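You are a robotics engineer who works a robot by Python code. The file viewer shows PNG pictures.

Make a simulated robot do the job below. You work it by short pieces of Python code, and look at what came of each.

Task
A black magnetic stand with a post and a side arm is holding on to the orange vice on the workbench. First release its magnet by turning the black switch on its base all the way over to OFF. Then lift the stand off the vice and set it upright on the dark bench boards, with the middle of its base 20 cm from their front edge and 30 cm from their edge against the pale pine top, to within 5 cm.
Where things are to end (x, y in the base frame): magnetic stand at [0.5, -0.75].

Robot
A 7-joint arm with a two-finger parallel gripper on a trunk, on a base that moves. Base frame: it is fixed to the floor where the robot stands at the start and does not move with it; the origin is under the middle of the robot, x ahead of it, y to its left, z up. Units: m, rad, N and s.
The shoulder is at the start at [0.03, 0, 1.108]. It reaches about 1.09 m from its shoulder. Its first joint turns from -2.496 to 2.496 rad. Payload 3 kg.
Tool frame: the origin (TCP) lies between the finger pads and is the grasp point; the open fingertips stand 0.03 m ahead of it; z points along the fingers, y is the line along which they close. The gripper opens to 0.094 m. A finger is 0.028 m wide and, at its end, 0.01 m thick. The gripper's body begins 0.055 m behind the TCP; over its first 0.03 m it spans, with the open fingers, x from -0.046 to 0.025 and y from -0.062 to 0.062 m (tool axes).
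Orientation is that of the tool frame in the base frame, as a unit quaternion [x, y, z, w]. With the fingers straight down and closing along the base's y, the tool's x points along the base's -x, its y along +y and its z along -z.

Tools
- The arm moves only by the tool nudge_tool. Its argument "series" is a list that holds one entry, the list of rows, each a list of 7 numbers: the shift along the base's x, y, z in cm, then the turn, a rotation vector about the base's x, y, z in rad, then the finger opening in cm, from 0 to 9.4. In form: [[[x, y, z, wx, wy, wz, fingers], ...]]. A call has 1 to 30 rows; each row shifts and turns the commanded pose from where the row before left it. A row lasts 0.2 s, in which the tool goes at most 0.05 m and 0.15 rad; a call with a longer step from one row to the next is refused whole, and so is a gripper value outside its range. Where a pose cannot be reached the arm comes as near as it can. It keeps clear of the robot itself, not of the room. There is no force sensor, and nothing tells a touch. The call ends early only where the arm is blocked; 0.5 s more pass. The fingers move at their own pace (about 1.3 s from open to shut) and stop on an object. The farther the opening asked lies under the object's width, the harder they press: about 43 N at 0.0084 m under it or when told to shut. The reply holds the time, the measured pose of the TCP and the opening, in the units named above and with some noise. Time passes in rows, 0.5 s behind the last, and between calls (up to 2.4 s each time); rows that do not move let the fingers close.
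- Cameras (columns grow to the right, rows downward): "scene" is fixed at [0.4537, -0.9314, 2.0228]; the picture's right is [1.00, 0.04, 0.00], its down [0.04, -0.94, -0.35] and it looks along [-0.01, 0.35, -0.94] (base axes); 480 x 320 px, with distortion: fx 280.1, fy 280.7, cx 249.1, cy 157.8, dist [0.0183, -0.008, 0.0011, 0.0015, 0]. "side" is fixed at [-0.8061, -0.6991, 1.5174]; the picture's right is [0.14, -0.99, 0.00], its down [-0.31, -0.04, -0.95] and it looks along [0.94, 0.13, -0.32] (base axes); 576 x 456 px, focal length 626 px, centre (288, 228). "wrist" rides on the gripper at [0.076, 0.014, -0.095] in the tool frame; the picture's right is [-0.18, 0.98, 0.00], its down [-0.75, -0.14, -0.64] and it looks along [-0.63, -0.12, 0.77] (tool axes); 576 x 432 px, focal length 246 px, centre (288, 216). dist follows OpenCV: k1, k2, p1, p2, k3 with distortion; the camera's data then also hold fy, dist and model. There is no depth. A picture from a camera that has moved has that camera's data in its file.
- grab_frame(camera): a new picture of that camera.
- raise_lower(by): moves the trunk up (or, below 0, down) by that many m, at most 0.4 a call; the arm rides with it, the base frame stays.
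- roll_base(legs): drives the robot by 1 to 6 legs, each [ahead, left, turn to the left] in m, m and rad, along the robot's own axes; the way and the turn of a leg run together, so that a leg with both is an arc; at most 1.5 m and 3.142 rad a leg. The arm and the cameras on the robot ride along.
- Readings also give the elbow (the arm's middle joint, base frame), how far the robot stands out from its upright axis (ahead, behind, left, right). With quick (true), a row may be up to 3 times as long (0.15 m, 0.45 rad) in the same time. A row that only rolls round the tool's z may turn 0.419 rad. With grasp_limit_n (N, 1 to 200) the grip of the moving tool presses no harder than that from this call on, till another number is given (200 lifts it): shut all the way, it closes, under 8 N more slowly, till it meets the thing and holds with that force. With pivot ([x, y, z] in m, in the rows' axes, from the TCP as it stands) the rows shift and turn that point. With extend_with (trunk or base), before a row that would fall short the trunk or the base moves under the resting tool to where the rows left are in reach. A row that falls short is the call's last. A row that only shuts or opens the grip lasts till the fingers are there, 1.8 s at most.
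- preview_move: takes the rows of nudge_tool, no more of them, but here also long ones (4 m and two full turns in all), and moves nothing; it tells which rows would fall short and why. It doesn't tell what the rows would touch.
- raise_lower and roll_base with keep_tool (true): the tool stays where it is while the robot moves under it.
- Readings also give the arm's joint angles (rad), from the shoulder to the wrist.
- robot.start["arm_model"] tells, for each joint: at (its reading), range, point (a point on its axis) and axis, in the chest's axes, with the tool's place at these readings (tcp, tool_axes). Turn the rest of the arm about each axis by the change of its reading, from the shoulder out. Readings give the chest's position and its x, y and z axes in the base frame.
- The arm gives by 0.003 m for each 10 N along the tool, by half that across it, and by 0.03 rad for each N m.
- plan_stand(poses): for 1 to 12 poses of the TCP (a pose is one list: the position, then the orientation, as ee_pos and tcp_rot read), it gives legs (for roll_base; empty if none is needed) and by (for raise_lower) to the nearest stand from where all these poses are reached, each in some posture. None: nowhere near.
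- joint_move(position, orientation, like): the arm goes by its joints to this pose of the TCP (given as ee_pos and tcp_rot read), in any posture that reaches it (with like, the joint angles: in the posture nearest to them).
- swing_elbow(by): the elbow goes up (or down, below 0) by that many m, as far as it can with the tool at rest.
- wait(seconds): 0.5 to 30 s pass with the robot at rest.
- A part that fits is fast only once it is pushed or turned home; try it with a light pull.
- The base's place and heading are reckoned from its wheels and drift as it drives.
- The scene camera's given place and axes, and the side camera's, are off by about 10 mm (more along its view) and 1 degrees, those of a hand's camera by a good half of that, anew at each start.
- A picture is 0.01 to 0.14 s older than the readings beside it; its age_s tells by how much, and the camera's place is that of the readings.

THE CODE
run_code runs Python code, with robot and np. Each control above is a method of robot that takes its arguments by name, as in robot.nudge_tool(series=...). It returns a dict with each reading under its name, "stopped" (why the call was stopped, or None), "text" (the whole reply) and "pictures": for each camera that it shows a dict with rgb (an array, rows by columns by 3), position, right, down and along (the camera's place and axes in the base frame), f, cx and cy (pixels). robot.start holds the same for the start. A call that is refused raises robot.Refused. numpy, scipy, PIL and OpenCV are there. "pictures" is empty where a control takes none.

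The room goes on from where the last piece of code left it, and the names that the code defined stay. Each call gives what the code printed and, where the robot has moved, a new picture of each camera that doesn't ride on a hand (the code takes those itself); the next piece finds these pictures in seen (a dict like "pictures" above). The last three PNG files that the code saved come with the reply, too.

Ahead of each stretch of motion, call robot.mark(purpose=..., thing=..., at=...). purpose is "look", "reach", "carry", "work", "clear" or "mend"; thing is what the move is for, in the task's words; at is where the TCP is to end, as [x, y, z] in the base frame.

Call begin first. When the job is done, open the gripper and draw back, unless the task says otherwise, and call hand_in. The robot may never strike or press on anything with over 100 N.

Request:
begin()

```text
The code runs in /workdir/runs/start0.
t: 0.0
ee_pos: [0.247, -0.513, 1.309]
tcp_rot: [0.0, 1.0, 0.001, -0.001]
gripper_width: 0.0941
joint angles: [0.862, 0.192, 0.201, 0.218, -0.335, 0.55, -1.117]
elbow: [0.1469, -0.3045, 1.5834]
trunk travel left (down, up): [-0.2, 0.19]
robot x, y, heading: [-0.0034, -0.0025, 0.002]
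stands out: [0.31, 0.265, 0.235, 0.581]
chest position: [0.001, -0.003, 1.1925]
chest axes: [[1.0, 0.0, -0.0011], [0.0, 1.0, 0.0025], [0.0011, -0.0025, 1.0]]
at 0 s; pictures: scene, side
```

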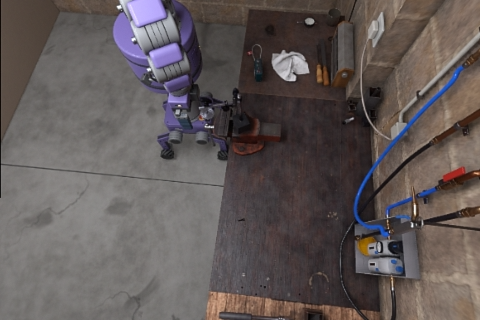

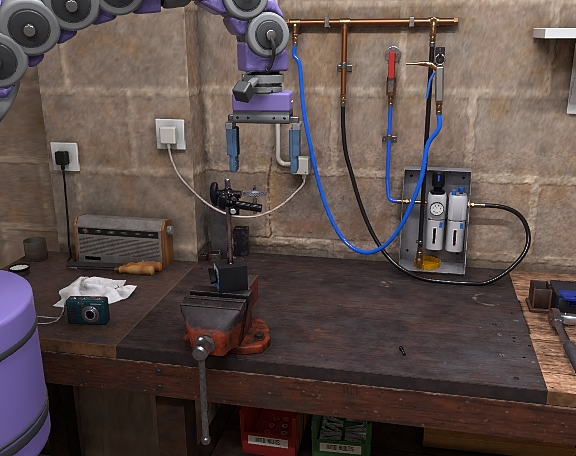

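```python
from PIL import Image
import cv2, json
print(robot.start.keys())
print(robot.start['arm_model'])
for k,v in robot.start['pictures'].items():
    print(k,{a:b for a,b in v.items() if a!='rgb'})
r=robot.grab_frame(camera='wrist')
print(r['text'])
w0=r['pictures']['wrist']
print({a:b for a,b in w0.items() if a!='rgb'})
def up(p,box,s,name):
    im=Image.fromarray(p['rgb'] if isinstance(p,dict) else p).crop(box)
    im=im.resize((im.width*s,im.height*s),Image.BICUBIC); im.save(name); return im
up(w0,(0,0,576,432),2,'w0.png')
up(robot.start['pictures']['side'],(160,150,320,370),5,'s0.png')
up(robot.start['pictures']['scene'],(180,60,320,180),7,'c0.png')
```

```text
dict_keys(['stopped', 'text', 't', 'ee_pos', 'tcp_rot', 'gripper_width', 'joint angles', 'elbow', 'trunk travel left (down, up)', 'robot x, y, heading', 'stands out', 'chest position', 'chest axes', 'pictures', 'arm_model'])
{'at': [0.86149, 0.19164, 0.20054, 0.21799, -0.33545, 0.55013, -1.11614], 'range': [[-2.46091, 2.46091], [-0.41888, 0.64577], [-0.62832, 0.62832], [-0.29671, 0.64577], [-2.86234, 2.86234], [-0.68068, 0.68068], [-3.00197, 3.00197]], 'point': [[0.0288, 0.0028, -0.0841], [0.0536, -0.0259, 0.1312], [0.091, -0.0902, 0.2447], [0.1448, -0.3029, 0.3927], [0.1746, -0.3639, 0.3984], [0.2437, -0.5054, 0.3148], [0.2438, -0.5056, 0.2548]], 'axis': [[0.0011, -0.0025, -1.0], [2.2764, 1.954, -0.0024], [1.0944, -1.2763, -1.0832], [3.346, 1.7577, 1.3095], [0.4377, -0.8953, 0.0833], [2.6952, 1.3175, -0.002], [0.0012, -0.0039, -1.0]], 'slides': [False, False, False, False, False, False, False], 'tcp': [0.244, -0.5062, 0.1198], 'tool_axes': [[-1.0, -0.0001, -0.0012], [-0.0001, 1.0, -0.0039], [0.0012, -0.0039, -1.0]]}
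scene {'position': array([ 0.4537, -0.9314,  2.0228]), 'right': array([0.9992, 0.0403, 0.    ]), 'down': array([ 0.0378, -0.936 , -0.35  ]), 'along': array([-0.0141,  0.3497, -0.9368]), 'f': 280.1, 'cx': 249.1, 'cy': 157.8, 'fy': 280.7, 'dist': array([ 0.0183, -0.008 ,  0.0011,  0.0015,  0.    ]), 'model': 'radial', 'age_s': 0.118}
wrist {'position': array([ 0.1701, -0.4981,  1.4033]), 'right': array([1.839e-01, 9.829e-01, 9.000e-04]), 'down': array([ 0.7541, -0.1417,  0.6414]), 'along': array([ 0.6305, -0.1173, -0.7673]), 'f': 246.4, 'cx': 288.0, 'cy': 216.0, 'age_s': 0.102}
side {'position': array([-0.8061, -0.6991,  1.5174]), 'right': array([ 0.1401, -0.9901,  0.    ]), 'down': array([-0.3145, -0.0445, -0.9482]), 'along': array([ 0.9389,  0.1328, -0.3176]), 'f': 626.4, 'cx': 288.0, 'cy': 228.0, 'age_s': 0.118}
taken
{'position': array([ 0.1701, -0.4981,  1.4033]), 'right': array([1.839e-01, 9.829e-01, 9.000e-04]), 'down': array([ 0.7541, -0.1417,  0.6414]), 'along': array([ 0.6305, -0.1173, -0.7673]), 'f': 246.4, 'cx': 288.0, 'cy': 216.0, 'age_s': 0.102}
at 0 s; pictures: w0.png, s0.png, c0.png
```

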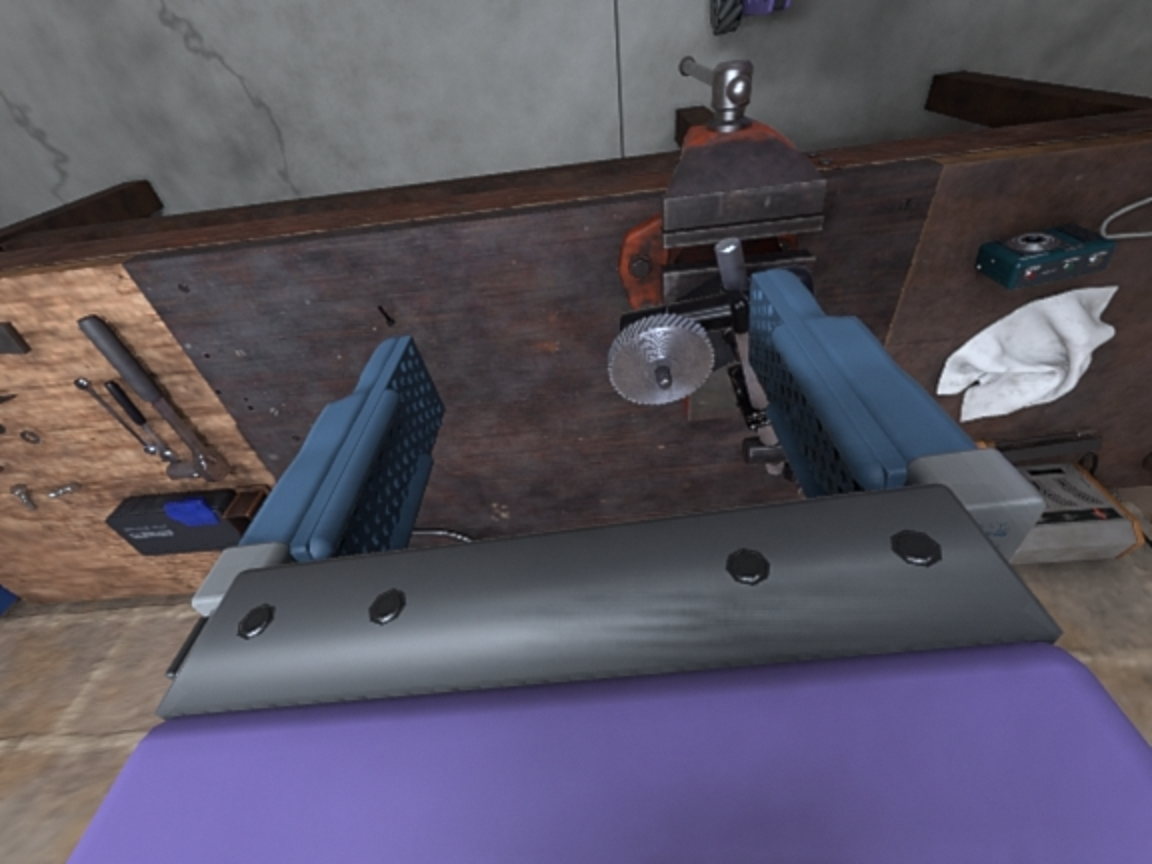

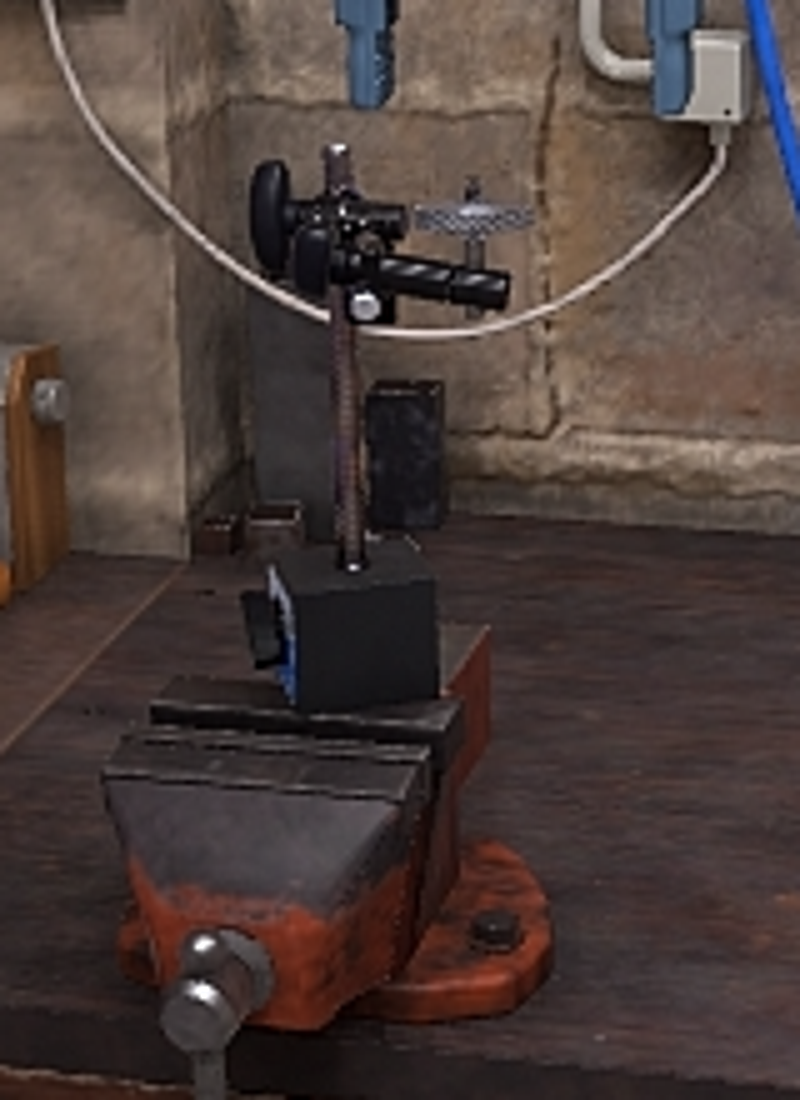

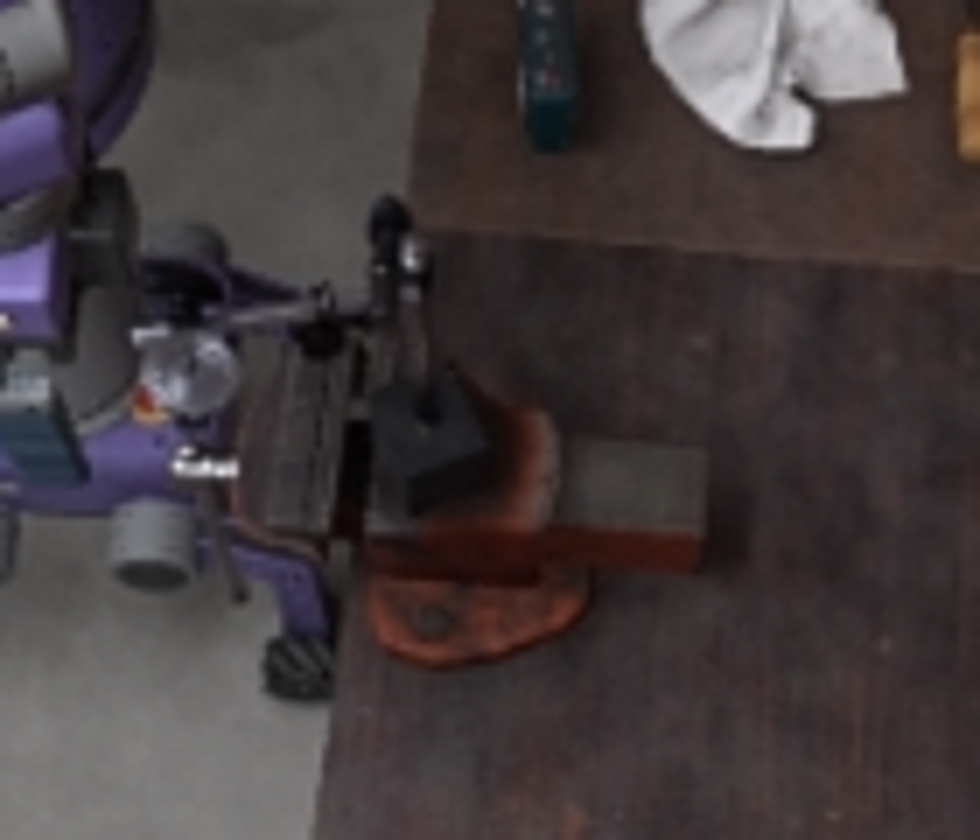

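```python
from scipy.spatial.transform import Rotation as Rot
from scipy.optimize import least_squares
S0=robot.start['pictures']['side']; C0=robot.start['pictures']['scene']
def ray(p,u,v):
    if 'dist' in p:
        K=np.array([[p['f'],0,p['cx']],[0,p['fy'],p['cy']],[0,0,1]])
        x,y=cv2.undistortPoints(np.array([[[u,v]]],float),K,np.array(p['dist']))[0,0]
    else: x=(u-p['cx'])/p['f']; y=(v-p['cy'])/p['f']
    d=x*np.array(p['right'])+y*np.array(p['down'])+np.array(p['along'])
    return np.array(p['position']),d/np.linalg.norm(d)
def proj(p,X):
    X=np.atleast_2d(X)-p['position']
    c=np.stack([X@p['right'],X@p['down'],X@p['along']],1)
    if 'dist' in p:
        K=np.array([[p['f'],0,p['cx']],[0,p['fy'],p['cy']],[0,0,1]])
        return cv2.projectPoints(c,np.zeros(3),np.zeros(3),K,np.array(p['dist']))[0][:,0]
    return np.stack([p['cx']+p['f']*c[:,0]/c[:,2],p['cy']+p['f']*c[:,1]/c[:,2]],1)
def tri(*obs):
    A=np.zeros((3,3));b=np.zeros(3);R=[]
    for p,u,v in obs:
        o,d=ray(p,u,v);M=np.eye(3)-np.outer(d,d);A+=M;b+=M@o;R.append((o,M))
    X=np.linalg.solve(A,b)
    return X.round(4),[round(float(np.linalg.norm(M@(X-o))),4) for o,M in R]
def onz(p,u,v,z):
    o,d=ray(p,u,v);return (o+d*(z-o[2])/d[2]).round(4)
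s=lambda x,y:(S0,160+x/5-.5,150+y/5-.5)
c=lambda x,y:(C0,180+x/7-.5,60+y/7-.5)
w=lambda x,y:(w0,x/2-.5,y/2-.5)
print('post top',tri(s(338,150),c(413,255)))
print('post bot',tri(s(352,568),c(430,412)))
print('disc',tri(s(474,215),c(190,370),w(661,358)), tri(s(474,215),c(190,370)))
print('base top corner near right',tri(s(436,580),c(412,478)))
print('base top near left',tri(s(292,594),c(372,385)))
print('arm end',tri(s(365,305),w(728,247)))
print('pine corner',tri((S0,548,404),(C0,211,291),w(122,264)),tri((S0,548,404),(C0,211,291)))
print('dark corner',tri((S0,116,347),c(408,230),w(941,160)))
print('fingertips',proj(S0,np.array([[.247,-.513+.052,1.279],[.247,-.513-.052,1.279]])),s(370,107)[1:],s(672,115)[1:])
up(S0,(195,240,275,320),12,'s1.png')
up(w0,(280,80,440,260),6,'w1.png')
up(C0,(205,80,265,140),16,'c1.png')
```

```text
post top (array([ 0.3965, -0.4051,  1.2079]), [0.0005, 0.0005])
post bot (array([ 0.3995, -0.3995,  1.0279]), [0.0054, 0.0054])
disc (array([ 0.294 , -0.4795,  1.2118]), [0.001, 0.0042, 0.0035]) (array([ 0.2958, -0.4781,  1.2122]), [0.0024, 0.0024])
base top corner near right (array([ 0.3913, -0.439 ,  1.0268]), [0.0036, 0.0036])
base top near left (array([ 0.3654, -0.3827,  1.0284]), [0.0046, 0.0046])
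arm end (array([ 0.2564, -0.4472,  1.1867]), [0.0, 0.0])
pine corner (array([ 0.2958, -1.0504,  0.8206]), [0.0095, 0.0186, 0.0188]) (array([ 0.3058, -1.0469,  0.8031]), [0.0076, 0.0076])
dark corner (array([ 0.3588, -0.1443,  0.8263]), [0.0053, 0.0078, 0.009])
fingertips [[237.59299287 161.85370371]
 [296.54675955 163.68818243]] (233.5, 170.9) (293.9, 172.5)
at 0 s; pictures: s1.png, w1.png, c1.png
```

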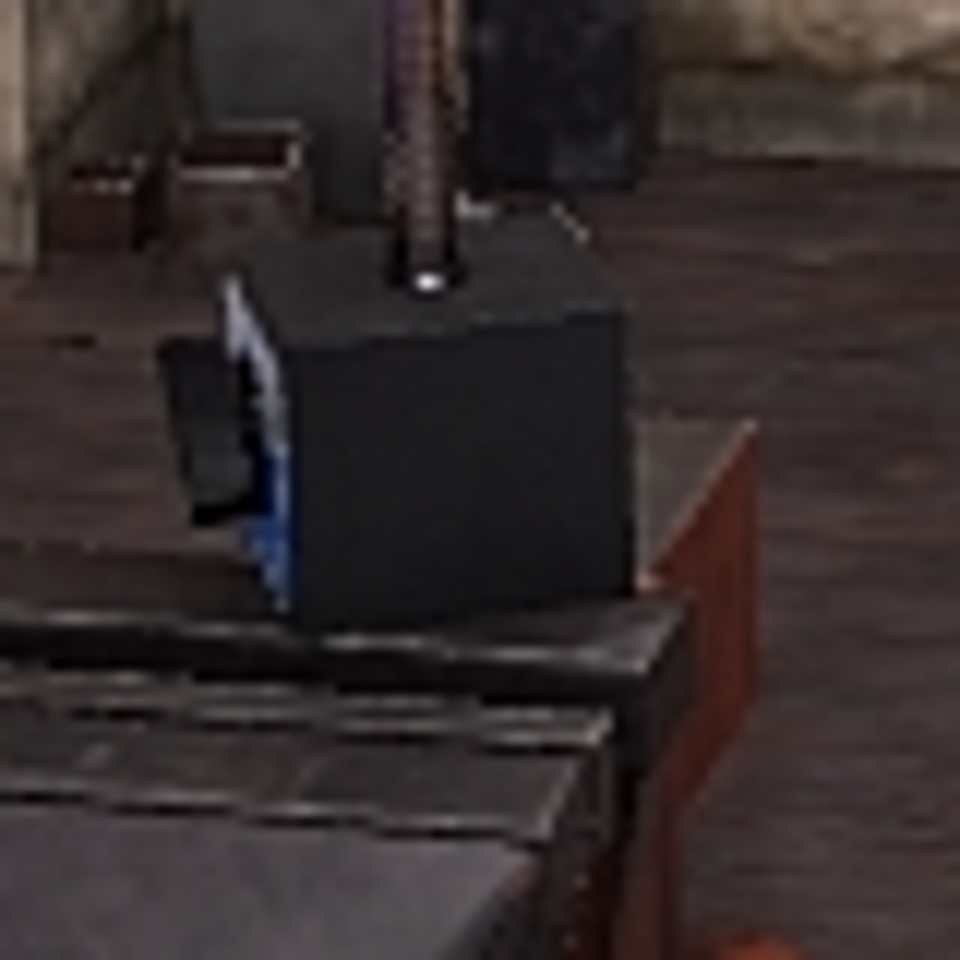

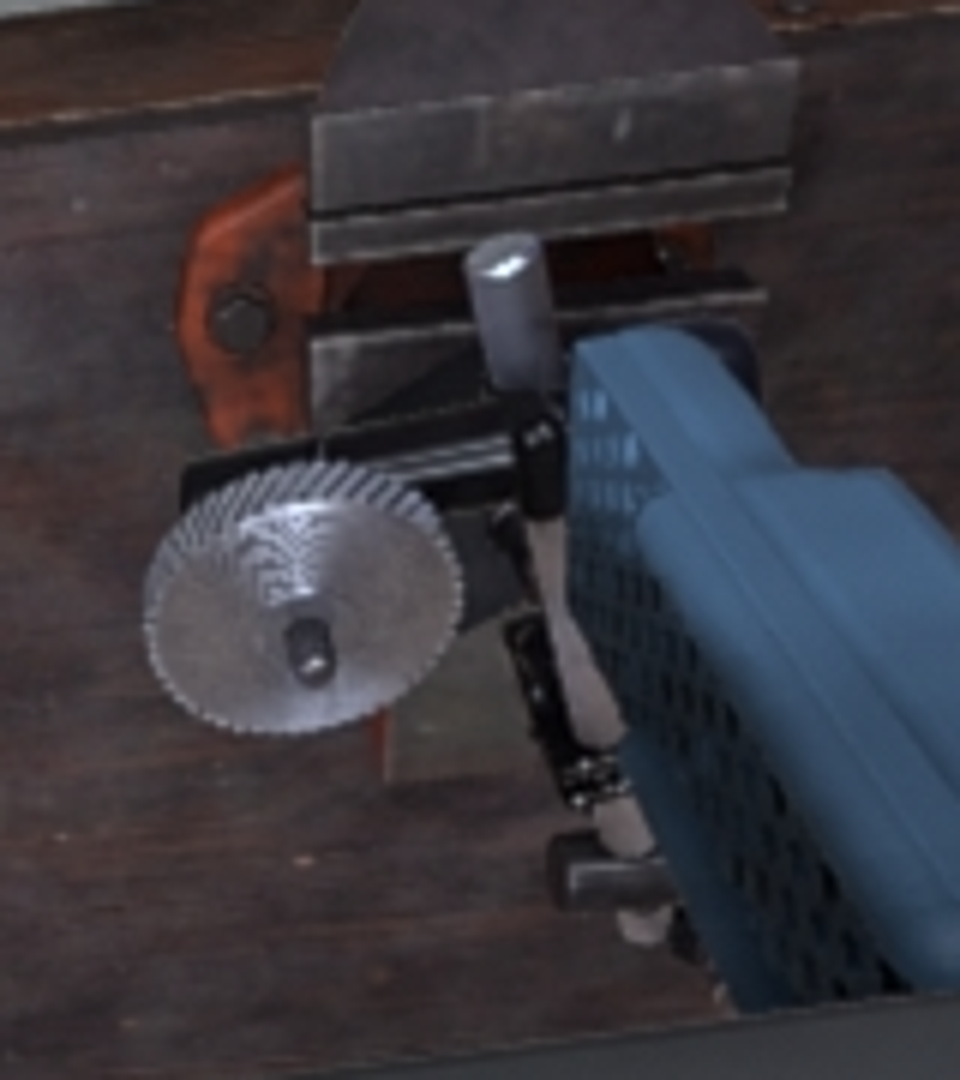

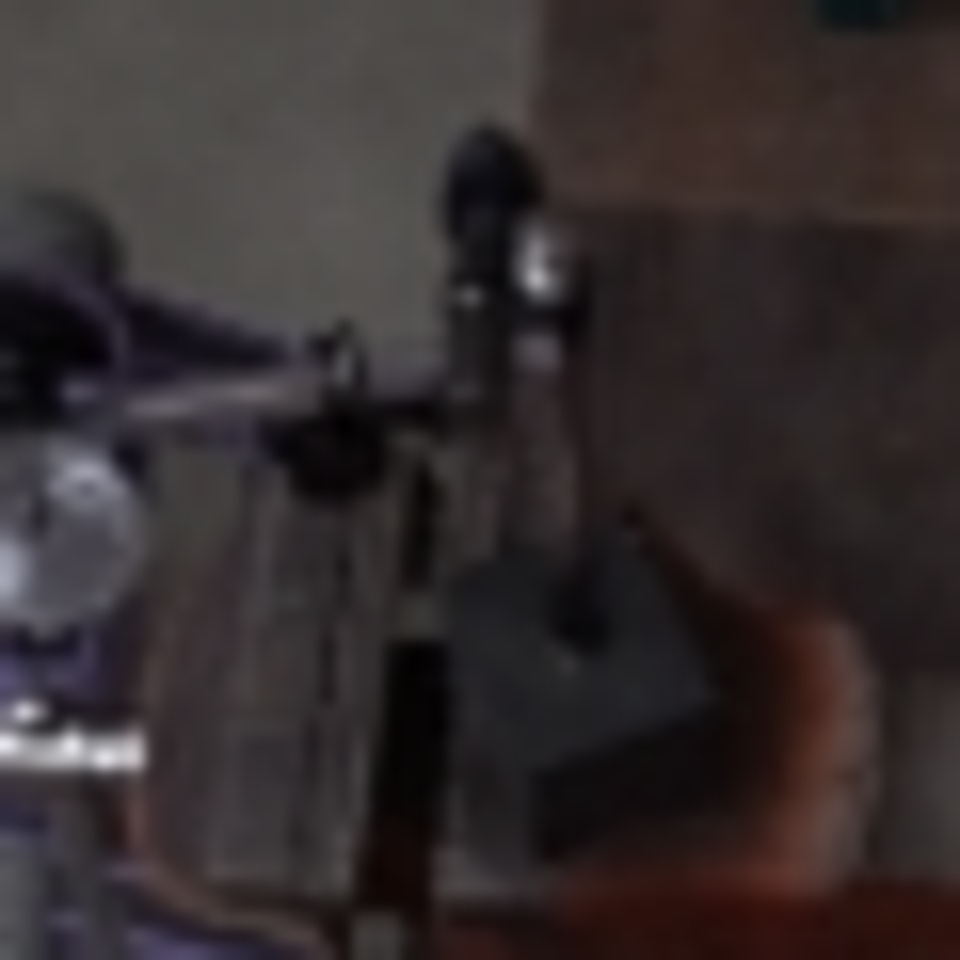

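```python
for nm,a,b in [('A near-left',(292,352),(445,575)),('B near-right',(622,315),(530,775)),('C far-right',(555,205),(715,700)),('D far-left',(228,262),(628,515))]:
    print(nm,tri((S0,195+a[0]/12-.5,240+a[1]/12-.5),(C0,205+b[0]/16-.5,80+b[1]/16-.5)), onz(C0,205+b[0]/16-.5,80+b[1]/16-.5,1.027))
def Rtool(yaw,pitch,roll):
    # yaw: heading of fingers; pitch: down; roll: about fingers (+ = clockwise seen from behind); roll 0: camera on top
    z=np.array([np.cos(yaw)*np.cos(pitch),np.sin(yaw)*np.cos(pitch),-np.sin(pitch)])
    x=np.array([np.cos(yaw)*np.sin(pitch),np.sin(yaw)*np.sin(pitch),np.cos(pitch)])
    y=np.cross(z,x)
    return Rot.from_matrix(np.stack([x,y,z],1))*Rot.from_rotvec([0,0,roll])
D=np.radians
yaw=D(-65); fw=np.array([np.cos(yaw),np.sin(yaw),0])
knob=np.array([0.387,-0.371,1.0])
def P(p,R): return list(map(float,p))+list(map(float,R.as_quat()))
tcp=knob-fw*0.03
sets={'knob':[P(tcp,Rtool(yaw,0,D(r))) for r in(-45,0,45)],
 'knob+pre':[P(tcp,Rtool(yaw,0,D(r))) for r in(-45,0,45)]+[P(tcp-fw*.07,Rtool(yaw,0,D(-45)))],
 'post':[P([.4,-.4,1.09],Rtool(yaw,0,0))],
 'place':[P([.5,-.75,.93],Rtool(yaw,0,0))],
 'place20':[P([.5,-.75,.86],Rtool(yaw,D(25),0))]}
sets['all']=sets['knob+pre']+sets['post']+sets['place']
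for k,v in sets.items():
    try:
        r=robot.plan_stand(poses=v); print(k,r['text'])
    except Exception as e: print(k,e)
```

```text
A near-left (array([ 0.3642, -0.3857,  1.0275]), [0.0038, 0.0038]) [ 0.3639 -0.381   1.027 ]
B near-right (array([ 0.3884, -0.4393,  1.0272]), [0.003, 0.003]) [ 0.3883 -0.4359  1.027 ]
C far-right (array([ 0.4333, -0.4179,  1.0294]), [0.0029, 0.0029]) [ 0.4331 -0.4134  1.027 ]
D far-left (array([ 0.4091, -0.3638,  1.0247]), [0.0026, 0.0026]) [ 0.409  -0.3621  1.027 ]
knob legs: []
by: 0.0
knob+pre legs: []
by: 0.0
post legs: []
by: 0.0
place legs: []
by: -0.1
place20 legs: []
by: -0.1
all legs: [[-0.075, -0.075, 0.0]]
by: 0.0
at 0 s; pictures: scene, side
```

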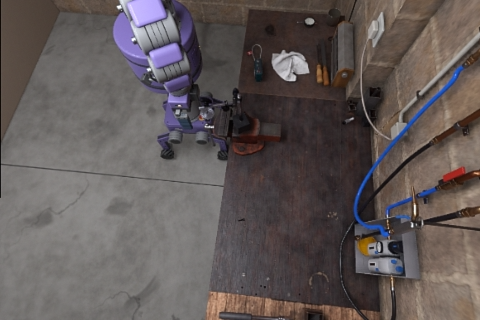

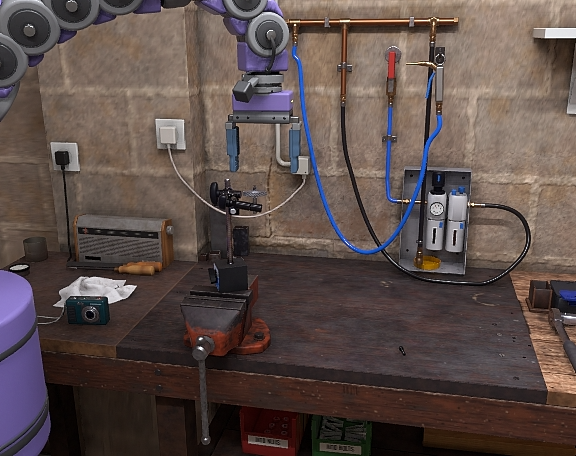

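```python
from scipy.spatial.transform import Slerp
cur_p=np.array(robot.start['ee_pos']); cur_R=Rot.from_quat(robot.start['tcp_rot'])
def rows_from(poses,p0,R0,g):
    rows=[];p=np.array(p0,float);R=R0
    for i,(q,Q) in enumerate(poses):
        gi=g[i] if hasattr(g,'__len__') else g
        rows.append([float(a) for a in list((np.array(q)-p)*100)+list((Q*R.inv()).as_rotvec())+[gi]]); p=np.array(q);R=Q
    return rows
def bez(pts,t):
    pts=[np.array(p,float) for p in pts]
    while len(pts)>1: pts=[a*(1-t)+b*t for a,b in zip(pts[:-1],pts[1:])]
    return pts[0]
yaw=D(-66); fw=np.array([np.cos(yaw),np.sin(yaw),0])
pre=knob-fw*0.09
print(pre)
for roll in(-45,0,45):
  for pitch in (0,15,30):
    Rg=Rtool(yaw,D(pitch),D(roll))
    sl=Slerp([0,1],Rot.concatenate([cur_R,Rg]))
    N=24
    poses=[(bez([cur_p,[.27,-.33,1.36],[.33,-.24,1.25],pre],t),sl(t)) for t in np.linspace(0,1,N+1)[1:]]
    r=robot.preview_move(series=[rows_from(poses,cur_p,cur_R,9.4)])
    print(roll,pitch,np.degrees((Rg*cur_R.inv()).magnitude()).round(),r['text'])
print(r.keys())
```

```text
[ 0.3503937  -0.28878091  1.        ]
-45 0 165.0 would fall short: row 17, 18, 19, 20, 21, 22, 23, 24 (row 17: joint 4 at its end (1 is at the shoulder); short by 0.007 m and 0.035 rad; another posture of the arm reaches the last pose; with extend_with the robot looks for a place from which the rows are in reach)
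-45 15 163.0 would fall short: row 17, 18, 19, 20, 21, 22, 23, 24 (row 17: joint 4 at its end (1 is at the shoulder); short by 0.009 m and 0.052 rad; the last pose is in reach with the trunk moved by 0.05 m; with extend_with the robot looks for a place from which the rows are in reach)
-45 30 162.0 would fall short: row 18, 19, 20, 21, 22, 23, 24 (row 18: joint 4 at its end (1 is at the shoulder); short by 0.023 m and 0.122 rad; the last pose is in reach with the trunk moved by 0.1 m; with extend_with the robot looks for a place from which the rows are in reach)
0 0 135.0 would fall short: row 15, 16, 17, 18, 19, 20, 21, 22, 23, 24 (row 15: joint 4 at its end (1 is at the shoulder); short by 0.016 m and 0.087 rad; another posture of the arm reaches the last pose; with extend_with the robot looks for a place from which the rows are in reach)
0 15 129.0 would fall short: row 16, 17, 18, 19, 20, 21, 22, 23, 24 (row 16: joint 4 at its end (1 is at the shoulder); short by 0.018 m and 0.087 rad; the last pose is in reach with the trunk moved by 0.05 m; with extend_with the robot looks for a place from which the rows are in reach)
0 30 124.0 would fall short: row 17, 18, 19, 20, 21, 22, 23, 24 (row 17: joint 4 at its end (1 is at the shoulder); short by 0.017 m and 0.07 rad; the last pose is in reach with the trunk moved by 0.1 m; with extend_with the robot looks for a place from which the rows are in reach)
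45 0 109.0 would fall short: row 13, 14, 15, 16, 17, 18, 19, 20, 21, 22, 23, 24 (row 13: joint 4 at its end (1 is at the shoulder); short by 0.006 m and 0.017 rad; another posture of the arm reaches the last pose; with extend_with the robot looks for a place from which the rows are in reach)
45 15 98.0 would fall short: row 15, 16, 17, 18, 19, 20, 21, 22, 23, 24 (row 15: joint 4 at its end (1 is at the shoulder); short by 0.019 m and 0.07 rad; the last pose is in reach with the trunk moved by 0.1 m; with extend_with the robot looks for a place from which the rows are in reach)
45 30 89.0 would fall short: row 16, 17, 18, 19, 20, 21, 22, 23, 24 (row 16: joint 4 at its end (1 is at the shoulder); short by 0.011 m and 0.035 rad; the last pose is in reach with the trunk moved by 0.1 m; with extend_with the robot looks for a place from which the rows are in reach)
dict_keys(['stopped', 'text', 'would fall short', 'pictures'])
at 0 s; pictures: scene, side
```

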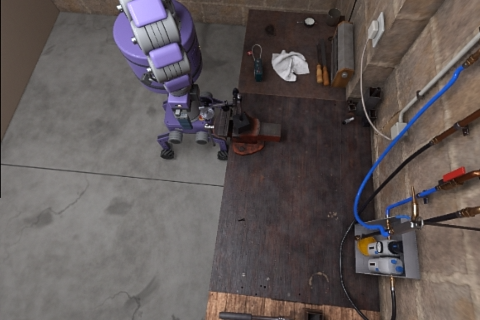

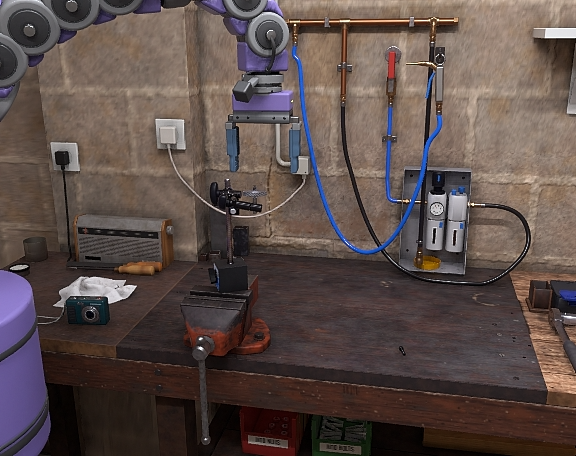

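```python
am=robot.start['arm_model']; q0=np.array(am['at']); rng=np.array(am['range'])
def Rx(a):c_,s_=np.cos(a),np.sin(a);return np.array([[1,0,0],[0,c_,-s_],[0,s_,c_]])
def Ry(a):c_,s_=np.cos(a),np.sin(a);return np.array([[c_,0,s_],[0,1,0],[-s_,0,c_]])
def Rz(a):c_,s_=np.cos(a),np.sin(a);return np.array([[c_,-s_,0],[s_,c_,0],[0,0,1]])
def fk(q,L,sg=(1,1,1),off=0.):
    p=np.array([0.0288,0.0028,-0.0841]);R=Rz(-q[0]);pts=[p];key=[p];ax=[-R[:,2]]
    def st(d):
        nonlocal p
        p=p+R[:,2]*d;pts.append(p)
    for i in range(3): st(L[0] if i==0 else L[1]); R=R@Ry(q[1])
    key.append(p);ax.append(R[:,1]*3)
    for i in range(2): st(L[2]); R=R@Rx(sg[0]*q[2])
    key.append(p);ax.append(R[:,0]*2*sg[0])
    for i in range(4): st(L[3]); R=R@Ry(q[3])
    key.append(p);ax.append(R[:,1]*4)
    st(L[4]);R=R@Rz(sg[1]*q[4]);key.append(p);ax.append(R[:,2]*sg[1])
    for i in range(3): st(L[5] if i==0 else L[6]); R=R@Ry(q[5])
    key.append(p);ax.append(R[:,1]*3)
    st(0.06);R=R@Rz(sg[2]*q[6]+off);key.append(p);ax.append(R[:,2]*sg[2])
    st(0.135)
    return p,R,np.array(pts),np.array(key),np.array(ax)
f=lambda L:(fk(q0,L)[3]-np.array(am['point'])).ravel()
sol=least_squares(f,[.087,.067,.068,.068,.068,.066,.066]);L=sol.x
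print(L.round(4),np.abs(sol.fun).max())
p,R,pts,key,ax=fk(q0,L);print(ax.round(3));print(p,R.round(3))
```

```text
[0.0884 0.0666 0.0684 0.0681 0.0678 0.0621 0.0676] 0.0005122598494631814
[[-0.000e+00 -0.000e+00 -1.000e+00]
 [ 2.276e+00  1.954e+00  0.000e+00]
 [ 1.093e+00 -1.274e+00 -1.088e+00]
 [ 3.347e+00  1.754e+00  1.311e+00]
 [ 4.380e-01 -8.960e-01  8.100e-02]
 [ 2.695e+00  1.317e+00 -1.000e-03]
 [ 0.000e+00 -1.000e-03 -1.000e+00]]
[ 0.24358652 -0.5058089   0.11980025] [[-1.     0.     0.   ]
 [ 0.     1.    -0.001]
 [-0.    -0.001 -1.   ]]
at 0 s; pictures: none, as the robot has not moved
```

```python
chest0=np.array(robot.start['chest position'])
def ik(pw,Rw,chest,qi,head=0.):
    Rm=Rw.as_matrix(); H=Rz(head)
    def res(q):
        p,R,*_=fk(q,L)
        return np.r_[(H@p+chest-pw)*10,Rot.from_matrix(H@R@Rm.T).as_rotvec()*3,0.02*(q-qi),0.05*((q-rng.mean(1))/(rng[:,1]-rng[:,0])*2)**3]
    s_=least_squares(res,np.clip(qi,rng[:,0]+1e-3,rng[:,1]-1e-3),bounds=(rng[:,0],rng[:,1]))
    return s_.x,np.linalg.norm(s_.fun[:6])
def margin(q): return (np.minimum(q-rng[:,0],rng[:,1]-q)/(rng[:,1]-rng[:,0]))
ctr=np.array([0.399,-0.400,1.0])
seq=[(knob-fw*.10,Rtool(yaw,0,D(-45))),(knob-fw*.03,Rtool(yaw,0,D(-45))),(knob-fw*.03,Rtool(yaw,0,D(45))),(ctr+[0,0,.008]-fw*.01,Rtool(yaw,D(25),0)),(ctr+[0,0,.06],Rtool(yaw,D(25),0)),(np.array([.5,-.75,.85]),Rtool(yaw,D(25),0))]
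for dx,dy,dz in [(0,0,0),(0,0,.1),(0,0,.18),(-.1,0,0),(-.1,0,.1),(0,.1,0),(0,.1,.1),(0,.15,0),(-.075,-.075,0),(0,.2,0),(0,.2,-.1),(0,.15,-.1),(0,.1,-.1)]:
    ch=chest0+[dx,dy,dz]; q=np.array([.5,.2,0,.5,0,-.3,0]);out=[]
    for p_,R_ in seq:
        q,e=ik(p_,R_,ch,q); out.append((round(e,2),round(margin(q).min(),2),int(margin(q).argmin()+1)))
        if len(out)==2: qq=q.copy()
    print((dx,dy,dz),out,qq.round(2),q.round(2))
W=lambda x,y:(w0,280+x/6-.5,80+y/6-.5)
print('front jaw, front-left',tri(s(105,770),W(797,62)),'front-right',tri(s(403,797),W(315,117)))
print('front jaw, back-left',tri(s(125,732),W(788,208)),'back-right',tri(s(429,750),W(314,262)))
print('rear jaw, front-left',tri(s(151,703),W(765,292)),'front-right',tri(s(446,728),W(314,340)))
```

```text
(0, 0, 0) [(np.float64(0.04), np.float64(0.0), 7), (np.float64(0.0), np.float64(0.0), 7), (np.float64(0.44), np.float64(0.0), 7), (np.float64(0.0), np.float64(0.0), 4), (np.float64(0.0), np.float64(0.0), 4), (np.float64(0.23), np.float64(0.0), 2)] [ 0.29  0.46 -0.15  0.61  1.21 -0.59  3.  ] [ 0.97  0.65 -0.01  0.07  0.71 -0.09  2.53]
(0, 0, 0.1) [(np.float64(0.0), np.float64(0.0), 6), (np.float64(0.0), np.float64(0.02), 7), (np.float64(2.05), np.float64(0.0), 7), (np.float64(0.78), np.float64(0.0), 7), (np.float64(0.81), np.float64(0.0), 7), (np.float64(0.85), np.float64(0.0), 2)] [ 0.56  0.56 -0.35  0.52  1.37 -0.59  2.9 ] [ 0.98  0.65 -0.01  0.12  0.39 -0.13  2.86]
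(0, 0, 0.18) [(np.float64(0.06), np.float64(0.0), 2), (np.float64(0.0), np.float64(0.0), 2), (np.float64(2.07), np.float64(0.0), 7), (np.float64(0.46), np.float64(0.0), 7), (np.float64(0.66), np.float64(0.0), 7), (np.float64(1.4), np.float64(0.0), 2)] [ 0.02  0.64  0.18  0.44  0.82 -0.62  2.83] [ 0.98  0.65 -0.01  0.15  0.3  -0.15  2.96]
(-0.1, 0, 0) [(np.float64(0.0), np.float64(0.04), 7), (np.float64(0.0), np.float64(0.05), 7), (np.float64(1.51), np.float64(0.0), 7), (np.float64(0.31), np.float64(0.0), 7), (np.float64(0.27), np.float64(0.0), 7), (np.float64(0.75), np.float64(0.0), 2)] [ 0.42  0.44 -0.34  0.52  1.35 -0.5   2.7 ] [ 0.87  0.65 -0.01  0.05  1.21 -0.08  2.07]
(-0.1, 0, 0.1) [(np.float64(0.0), np.float64(0.05), 6), (np.float64(0.0), np.float64(0.07), 6), (np.float64(1.16), np.float64(0.0), 7), (np.float64(0.0), np.float64(0.01), 7), (np.float64(0.0), np.float64(0.03), 7), (np.float64(1.3), np.float64(0.0), 2)] [-0.16  0.54  0.38  0.44  0.56 -0.59  2.51] [ 0.88  0.65 -0.01  0.09  0.72 -0.1   2.58]
(0, 0.1, 0) [(np.float64(0.0), np.float64(0.0), 7), (np.float64(0.0), np.float64(0.02), 7), (np.float64(0.34), np.float64(0.0), 7), (np.float64(0.0), np.float64(0.06), 7), (np.float64(0.0), np.float64(0.08), 7), (np.float64(0.96), np.float64(0.0), 2)] [ 0.74  0.45 -0.36  0.57  1.11 -0.56  2.9 ] [ 1.05  0.65 -0.    0.04  0.84 -0.04  2.35]
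(0, 0.1, 0.1) [(np.float64(0.19), np.float64(0.0), 6), (np.float64(0.0), np.float64(0.01), 6), (np.float64(0.92), np.float64(0.0), 7), (np.float64(0.0), np.float64(0.03), 7), (np.float64(0.0), np.float64(0.05), 7), (np.float64(1.49), np.float64(0.0), 2)] [ 0.32  0.53  0.45  0.5  -0.07 -0.67  2.34] [ 1.05  0.65 -0.    0.09  0.33 -0.08  2.87]
(0, 0.15, 0) [(np.float64(0.0), np.float64(0.0), 6), (np.float64(0.0), np.float64(0.03), 6), (np.float64(0.58), np.float64(0.0), 7), (np.float64(0.0), np.float64(0.06), 7), (np.float64(0.0), np.float64(0.07), 7), (np.float64(1.35), np.float64(0.0), 2)] [ 0.67  0.42  0.47  0.56 -0.44 -0.64  1.94] [ 1.08  0.65 -0.    0.03  1.   -0.02  2.17]
(-0.075, -0.075, 0) [(np.float64(0.0), np.float64(0.02), 7), (np.float64(0.0), np.float64(0.03), 7), (np.float64(1.82), np.float64(0.0), 7), (np.float64(0.44), np.float64(0.0), 7), (np.float64(0.38), np.float64(0.0), 7), (np.float64(0.14), np.float64(0.0), 2)] [ 0.18  0.45 -0.36  0.55  1.62 -0.46  2.8 ] [ 0.82  0.65 -0.01  0.08  1.01 -0.12  2.31]
(0, 0.2, 0) [(np.float64(0.0), np.float64(0.02), 6), (np.float64(0.0), np.float64(0.07), 6), (np.float64(0.84), np.float64(0.0), 7), (np.float64(0.0), np.float64(0.05), 7), (np.float64(0.0), np.float64(0.06), 7), (np.float64(1.75), np.float64(0.0), 2)] [ 0.67  0.43  0.42  0.51 -0.35 -0.59  2.06] [ 1.1   0.65 -0.    0.02  1.28 -0.01  1.88]
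(0, 0.2, -0.1) [(np.float64(0.01), np.float64(0.0), 4), (np.float64(0.0), np.float64(0.08), 4), (np.float64(0.42), np.float64(0.0), 7), (np.float64(0.0), np.float64(0.08), 7), (np.float64(0.0), np.float64(0.1), 7), (np.float64(1.41), np.float64(0.0), 2)] [ 0.84  0.33  0.32  0.57 -0.24 -0.57  1.97] [ 1.08  0.65  0.02 -0.03  0.16  0.05  3.  ]
(0, 0.15, -0.1) [(np.float64(0.13), np.float64(0.0), 7), (np.float64(0.0), np.float64(0.04), 7), (np.float64(0.14), np.float64(0.0), 7), (np.float64(0.0), np.float64(0.09), 7), (np.float64(0.0), np.float64(0.1), 7), (np.float64(0.99), np.float64(0.0), 2)] [ 0.79  0.33 -0.24  0.6   0.75 -0.54  2.76] [ 1.04  0.65  0.04 -0.02  0.18  0.04  3.  ]
(0, 0.1, -0.1) [(np.float64(0.29), np.float64(0.0), 7), (np.float64(0.0), np.float64(0.01), 4), (np.float64(0.17), np.float64(0.0), 7), (np.float64(0.0), np.float64(0.07), 4), (np.float64(0.0), np.float64(0.08), 4), (np.float64(0.6), np.float64(0.0), 2)] [ 0.62  0.34 -0.24  0.63  0.91 -0.55  2.86] [ 0.96  0.65  0.07 -0.02  0.21  0.04  3.  ]
front jaw, front-left (array([ 0.3031, -0.3217,  0.9715]), [0.0014, 0.0014]) front-right (array([ 0.2928, -0.4478,  0.9725]), [0.0002, 0.0002])
front jaw, back-left (array([ 0.3425, -0.3182,  0.97  ]), [0.0011, 0.0011]) back-right (array([ 0.3308, -0.4509,  0.9755]), [0.0002, 0.0002])
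rear jaw, front-left (array([ 0.3646, -0.3231,  0.9736]), [0.001, 0.001]) front-right (array([ 0.3542, -0.4528,  0.9748]), [0.0002, 0.0002])
at 0 s; pictures: none, as the robot has not moved
```

```python
def ik(pw,Rw,chest,qi,head=0.,wq=0.02,wm=0.08):
    Rm=Rw.as_matrix(); H=Rz(head)
    def res(q):
        p,R,*_=fk(q,L)
        return np.r_[(H@p+chest-pw)*30,Rot.from_matrix(H@R@Rm.T).as_rotvec()*10,wq*(q-qi),wm*((q-rng.mean(1))/(rng[:,1]-rng[:,0])*2)**5]
    s_=least_squares(res,np.clip(qi,rng[:,0]+1e-3,rng[:,1]-1e-3),bounds=(rng[:,0],rng[:,1]),max_nfev=60)
    return s_.x,float(np.linalg.norm(s_.fun[:6]))
seq=[(knob-fw*.08,Rtool(yaw,0,D(-45))),(knob-fw*.02,Rtool(yaw,0,D(-45))),(knob-fw*.02,Rtool(yaw,0,D(45))),(ctr+[0,0,.008]-fw*.01,Rtool(yaw,D(28),0)),(ctr+[0,0,.06],Rtool(yaw,D(28),0))]
for dx,dy,dz in [(0,0,0),(0,0,.05),(0,0,.1),(-.05,0,0),(-.1,0,0),(-.1,0,.05),(-.1,0,-.1),(-.15,0,-.1),(0,.1,0),(-.075,-.075,0),(-.15,-.075,0),(-.15,-.15,0),(-.15,-.15,-.1),(-.2,-.15,-.1),(-.05,.05,0)]:
    ch=chest0+[dx,dy,dz]; q=np.array([.3,.45,-.2,.55,-1.9,.55,-.2]);out=[]
    for p_,R_ in seq:
        q,e=ik(p_,R_,ch,q); out.append(f'{e:.2f}/{margin(q).min():.2f}/j{margin(q).argmin()+1}')
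        if len(out)==2: qq=q.copy()
    qg=q.copy()
    for tz in (0,-.1,-.19):
        q,e=ik(np.array([.5,-.75,.85]),Rtool(yaw,D(28),0),chest0+[dx,dy,tz],np.array([.9,.55,0,.2,-1.5,.2,0.])); out.append(f'| {e:.2f}/{margin(q).min():.2f}/j{margin(q).argmin()+1}')
    print((dx,dy,dz),*out,'\n     ',qq.round(2),qg.round(2),q.round(2))
```

```text
(0, 0, 0) 0.00/0.03/j4 0.00/0.06/j4 0.00/0.06/j4 0.00/0.03/j4 0.00/0.02/j4 | 0.66/0.00/j2 | 0.00/0.07/j2 | 0.00/0.15/j2 
      [ 0.43  0.47 -0.43  0.59 -1.64  0.49 -0.09] [ 0.58  0.26 -0.37  0.63 -2.45  0.29  0.64] [ 0.99  0.49 -0.02  0.16 -1.86  0.06 -1.17]
(0, 0, 0.05) 0.00/0.08/j4 0.00/0.10/j4 0.00/0.10/j4 0.00/0.06/j4 0.00/0.04/j4 | 0.66/0.00/j2 | 0.00/0.07/j2 | 0.00/0.15/j2 
      [ 0.55  0.51 -0.44  0.55 -1.66  0.53 -0.18] [ 0.62  0.32 -0.42  0.61 -2.36  0.3   0.69] [ 0.99  0.49 -0.02  0.16 -1.86  0.06 -1.17]
(0, 0, 0.1) 0.00/0.06/j2 0.00/0.07/j6 0.00/0.07/j6 0.00/0.09/j4 0.00/0.06/j4 | 0.66/0.00/j2 | 0.00/0.07/j2 | 0.00/0.15/j2 
      [ 0.68  0.56 -0.43  0.51 -1.74  0.58 -0.29] [ 0.67  0.37 -0.43  0.58 -2.28  0.33  0.65] [ 0.99  0.49 -0.02  0.16 -1.86  0.06 -1.17]
(-0.05, 0, 0) 0.00/0.07/j4 0.00/0.10/j4 0.00/0.10/j4 0.00/0.08/j4 0.00/0.08/j4 | 1.41/0.00/j2 | 0.19/0.00/j2 | 0.00/0.09/j2 
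      [ 0.46  0.45 -0.42  0.55 -1.7   0.48 -0.28] [ 0.61  0.27 -0.4   0.57 -2.32  0.23  0.5 ] [ 0.97  0.55 -0.05  0.06 -0.96  0.1  -2.08]
(-0.1, 0, 0) 0.00/0.11/j4 0.00/0.14/j4 0.00/0.14/j4 0.00/0.13/j5 0.00/0.13/j5 | 2.22/0.00/j2 | 1.07/0.00/j2 | 0.53/0.02/j2 
      [ 0.5   0.44 -0.4   0.51 -1.74  0.48 -0.47] [ 0.64  0.28 -0.39  0.52 -2.13  0.21  0.24] [ 0.86  0.62 -0.01 -0.06 -0.58  0.17 -2.48]
(-0.1, 0, 0.05) 0.00/0.13/j6 0.00/0.12/j6 0.00/0.12/j6 0.00/0.14/j5 0.00/0.13/j5 | 2.22/0.00/j2 | 1.07/0.00/j2 | 0.53/0.02/j2 
      [ 0.58  0.49 -0.4   0.47 -1.78  0.52 -0.52] [ 0.66  0.33 -0.4   0.5  -2.1   0.24  0.23] [ 0.86  0.62 -0.01 -0.06 -0.58  0.17 -2.48]
(-0.1, 0, -0.1) 0.00/0.04/j4 0.00/0.08/j4 0.00/0.08/j4 0.00/0.12/j4 0.00/0.13/j4 | 2.22/0.00/j2 | 1.07/0.00/j2 | 0.53/0.02/j2 
      [ 0.39  0.34 -0.41  0.57 -1.76  0.41 -0.43] [ 0.62  0.2  -0.37  0.53 -2.11  0.14  0.09] [ 0.86  0.62 -0.01 -0.06 -0.58  0.17 -2.48]
(-0.15, 0, -0.1) 0.00/0.10/j4 0.00/0.14/j4 0.00/0.14/j4 0.00/0.17/j5 0.00/0.19/j4 | 3.09/0.00/j2 | 2.01/0.00/j2 | 1.49/0.02/j2 
      [ 0.43  0.35 -0.39  0.51 -1.76  0.41 -0.63] [ 0.63  0.23 -0.35  0.47 -1.77  0.14 -0.33] [ 0.82  0.62 -0.01 -0.06 -0.63  0.17 -2.41]
(0, 0.1, 0) 0.00/0.05/j4 0.00/0.10/j4 0.00/0.10/j4 0.00/0.06/j5 0.00/0.04/j5 | 2.87/0.00/j2 | 1.75/0.00/j2 | 1.22/0.02/j7 
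      [ 0.83  0.44 -0.45  0.56 -1.97  0.53 -0.25] [ 0.95  0.27 -0.42  0.55 -2.61  0.25  0.56] [ 1.05  0.62 -0.   -0.06 -0.24  0.14 -2.87]
(-0.075, -0.075, 0) 0.00/0.09/j4 0.00/0.11/j4 0.00/0.11/j4 0.00/0.08/j4 0.00/0.07/j4 | 0.38/0.00/j2 | 0.00/0.09/j2 | 0.00/0.16/j2 
      [ 0.23  0.45 -0.4   0.54 -1.52  0.46 -0.36] [ 0.38  0.27 -0.39  0.58 -2.07  0.21  0.42] [ 0.88  0.48 -0.06  0.19 -1.8   0.12 -1.12]
(-0.15, -0.075, 0) 0.00/0.16/j4 0.00/0.15/j6 0.00/0.16/j6 0.00/0.17/j4 0.00/0.16/j4 | 1.71/0.00/j2 | 0.54/0.00/j2 | 0.02/0.04/j2 
      [ 0.32  0.44 -0.37  0.47 -1.6   0.47 -0.64] [ 0.45  0.29 -0.36  0.49 -1.77  0.21 -0.06] [ 0.75  0.61 -0.02 -0.03 -0.8   0.19 -2.21]
(-0.15, -0.15, 0) 0.00/0.16/j6 0.00/0.16/j6 0.00/0.16/j6 0.00/0.15/j4 0.00/0.14/j4 | 0.50/0.00/j2 | 0.00/0.08/j2 | 0.00/0.15/j2 
      [ 0.12  0.45 -0.36  0.47 -1.42  0.47 -0.68] [ 0.25  0.29 -0.35  0.51 -1.57  0.21 -0.11] [ 0.7   0.48 -0.05  0.18 -1.6   0.16 -1.24]
(-0.15, -0.15, -0.1) 0.00/0.11/j4 0.00/0.13/j4 0.00/0.13/j4 0.00/0.13/j4 0.00/0.13/j4 | 0.50/0.00/j2 | 0.00/0.08/j2 | 0.00/0.15/j2 
      [ 0.03  0.35 -0.37  0.53 -1.38  0.4  -0.73] [ 0.23  0.2  -0.33  0.52 -1.4   0.18 -0.44] [ 0.7   0.48 -0.05  0.18 -1.6   0.16 -1.24]
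(-0.2, -0.15, -0.1) 0.00/0.16/j4 0.00/0.18/j4 0.00/0.19/j4 0.00/0.19/j4 0.00/0.19/j4 | 1.49/0.00/j2 | 0.31/0.00/j2 | 0.00/0.08/j2 
      [ 0.1   0.36 -0.35  0.47 -1.43  0.43 -0.9 ] [ 0.23  0.24 -0.23  0.46 -1.39  0.23 -0.64] [ 0.64  0.56 -0.03  0.04 -1.09  0.19 -1.84]
(-0.05, 0.05, 0) 0.00/0.08/j4 0.00/0.11/j4 0.00/0.11/j4 0.00/0.09/j5 0.00/0.08/j5 | 2.46/0.00/j2 | 1.32/0.00/j2 | 0.78/0.02/j2 
      [ 0.64  0.44 -0.43  0.54 -1.84  0.5  -0.33] [ 0.78  0.27 -0.41  0.54 -2.4   0.23  0.44] [ 0.96  0.62 -0.01 -0.06 -0.42  0.15 -2.67]
at 0 s; pictures: none, as the robot has not moved
```

```python
def seg_pts(a,b,n): return np.linspace(a,b,n)
def robot_spheres(q,chest,g=0.094):
    p,R,pts,*_=fk(q,L); p=p+chest; pts=pts+chest
    S=[(x,0.06) for x in pts[3:-1]]
    return S+hand_spheres(p,R,g)
def hand_spheres(p,R,g):
    S=[]
    for sy in(-1,1):
        for z in(0.018,-0.005,-0.03): S.append((p+R@[0,sy*(g/2+.007),z],0.016))
        for x in(-0.028,0.008): S.append((p+R@[x,sy*.045,-.072],0.025))
    S.append((p+R@[-.01,0,-.095],0.05)); S.append((p+R@[.076,.014,-.105],0.03))
    return S
stand_obs=[(x,0.008) for x in seg_pts([.399,-.4,1.03],[.399,-.4,1.21],10)]+[(x,0.015) for x in seg_pts([.43,-.41,1.187],[.256,-.447,1.187],10)]+[(np.array([.294,-.479,1.21]),.03),(np.array([.385,-.372,1.19]),.03),(np.array([.28,-.42,1.19]),.025),(np.array([.399,-.4,1.0]),.042)]
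def box_d(x,lo,hi): return np.linalg.norm(np.maximum(np.maximum(np.array(lo)-x,x-np.array(hi)),0))
def clearance(S):
    a=min(np.linalg.norm(x-o)-r-ro for x,r in S for o,ro in stand_obs)
    b=min(box_d(x,[.27,-.455,.8],[.56,-.318,.975])-r for x,r in S)
    c_=min(box_d(x,[.33,-1.5,.7],[1,.5,.88])-r for x,r in S)
    return a,b,c_
ch=chest0+[0,0,.05]
pre=knob-fw*.085; Rpre=Rtool(yaw,0,D(-45))
qpre,e=ik(pre,Rpre,ch,np.array([.55,.51,-.44,.55,-1.66,.53,-.18]));print(qpre.round(2),e)
qs=np.array(robot.start['joint angles'])
for t in np.linspace(0,1,13):
    q=qs+(qpre-qs)*t; p,R,*_=fk(q,L)
    print(round(t,2),(p+ch).round(3),R[:,2].round(2),np.round(clearance(robot_spheres(q,ch,0.094-0.07*min(1,t*1.5))),3))
```

```text
[ 0.28  0.54 -0.42  0.57 -1.45  0.5  -0.03] 0.0006749061739113626
0.0 [ 0.244 -0.509  1.362] [ 0. -0. -1.] [0.099 0.354 0.455]
0.08 [ 0.26  -0.484  1.301] [-0.25  0.03 -0.97] [0.051 0.295 0.392]
0.17 [ 0.265 -0.46   1.251] [-0.48  0.   -0.87] [0.001 0.246 0.343]
0.25 [ 0.265 -0.439  1.21 ] [-0.68 -0.08 -0.73] [-0.028  0.205  0.306]
0.33 [ 0.262 -0.422  1.179] [-0.8  -0.2  -0.56] [-0.022  0.175  0.279]
0.42 [ 0.262 -0.409  1.155] [-0.85 -0.36 -0.37] [-0.069  0.151  0.246]
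0.5 [ 0.266 -0.398  1.136] [-0.82 -0.54 -0.19] [-0.035  0.116  0.211]
0.58 [ 0.275 -0.389  1.119] [-0.71 -0.7  -0.04] [0.004 0.085 0.18 ]
0.67 [ 0.29  -0.378  1.101] [-0.53 -0.84  0.08] [0.027 0.055 0.146]
0.75 [ 0.307 -0.364  1.081] [-0.3  -0.94  0.14] [0.036 0.028 0.114]
0.83 [ 0.326 -0.345  1.057] [-0.06 -0.99  0.14] [0.026 0.019 0.089]
0.92 [ 0.342 -0.321  1.03 ] [ 0.19 -0.98  0.1 ] [0.019 0.027 0.068]
1.0 [ 0.352 -0.293  1.   ] [ 0.41 -0.91  0.  ] [0.042 0.002 0.043]
at 0 s; pictures: none, as the robot has not moved
```

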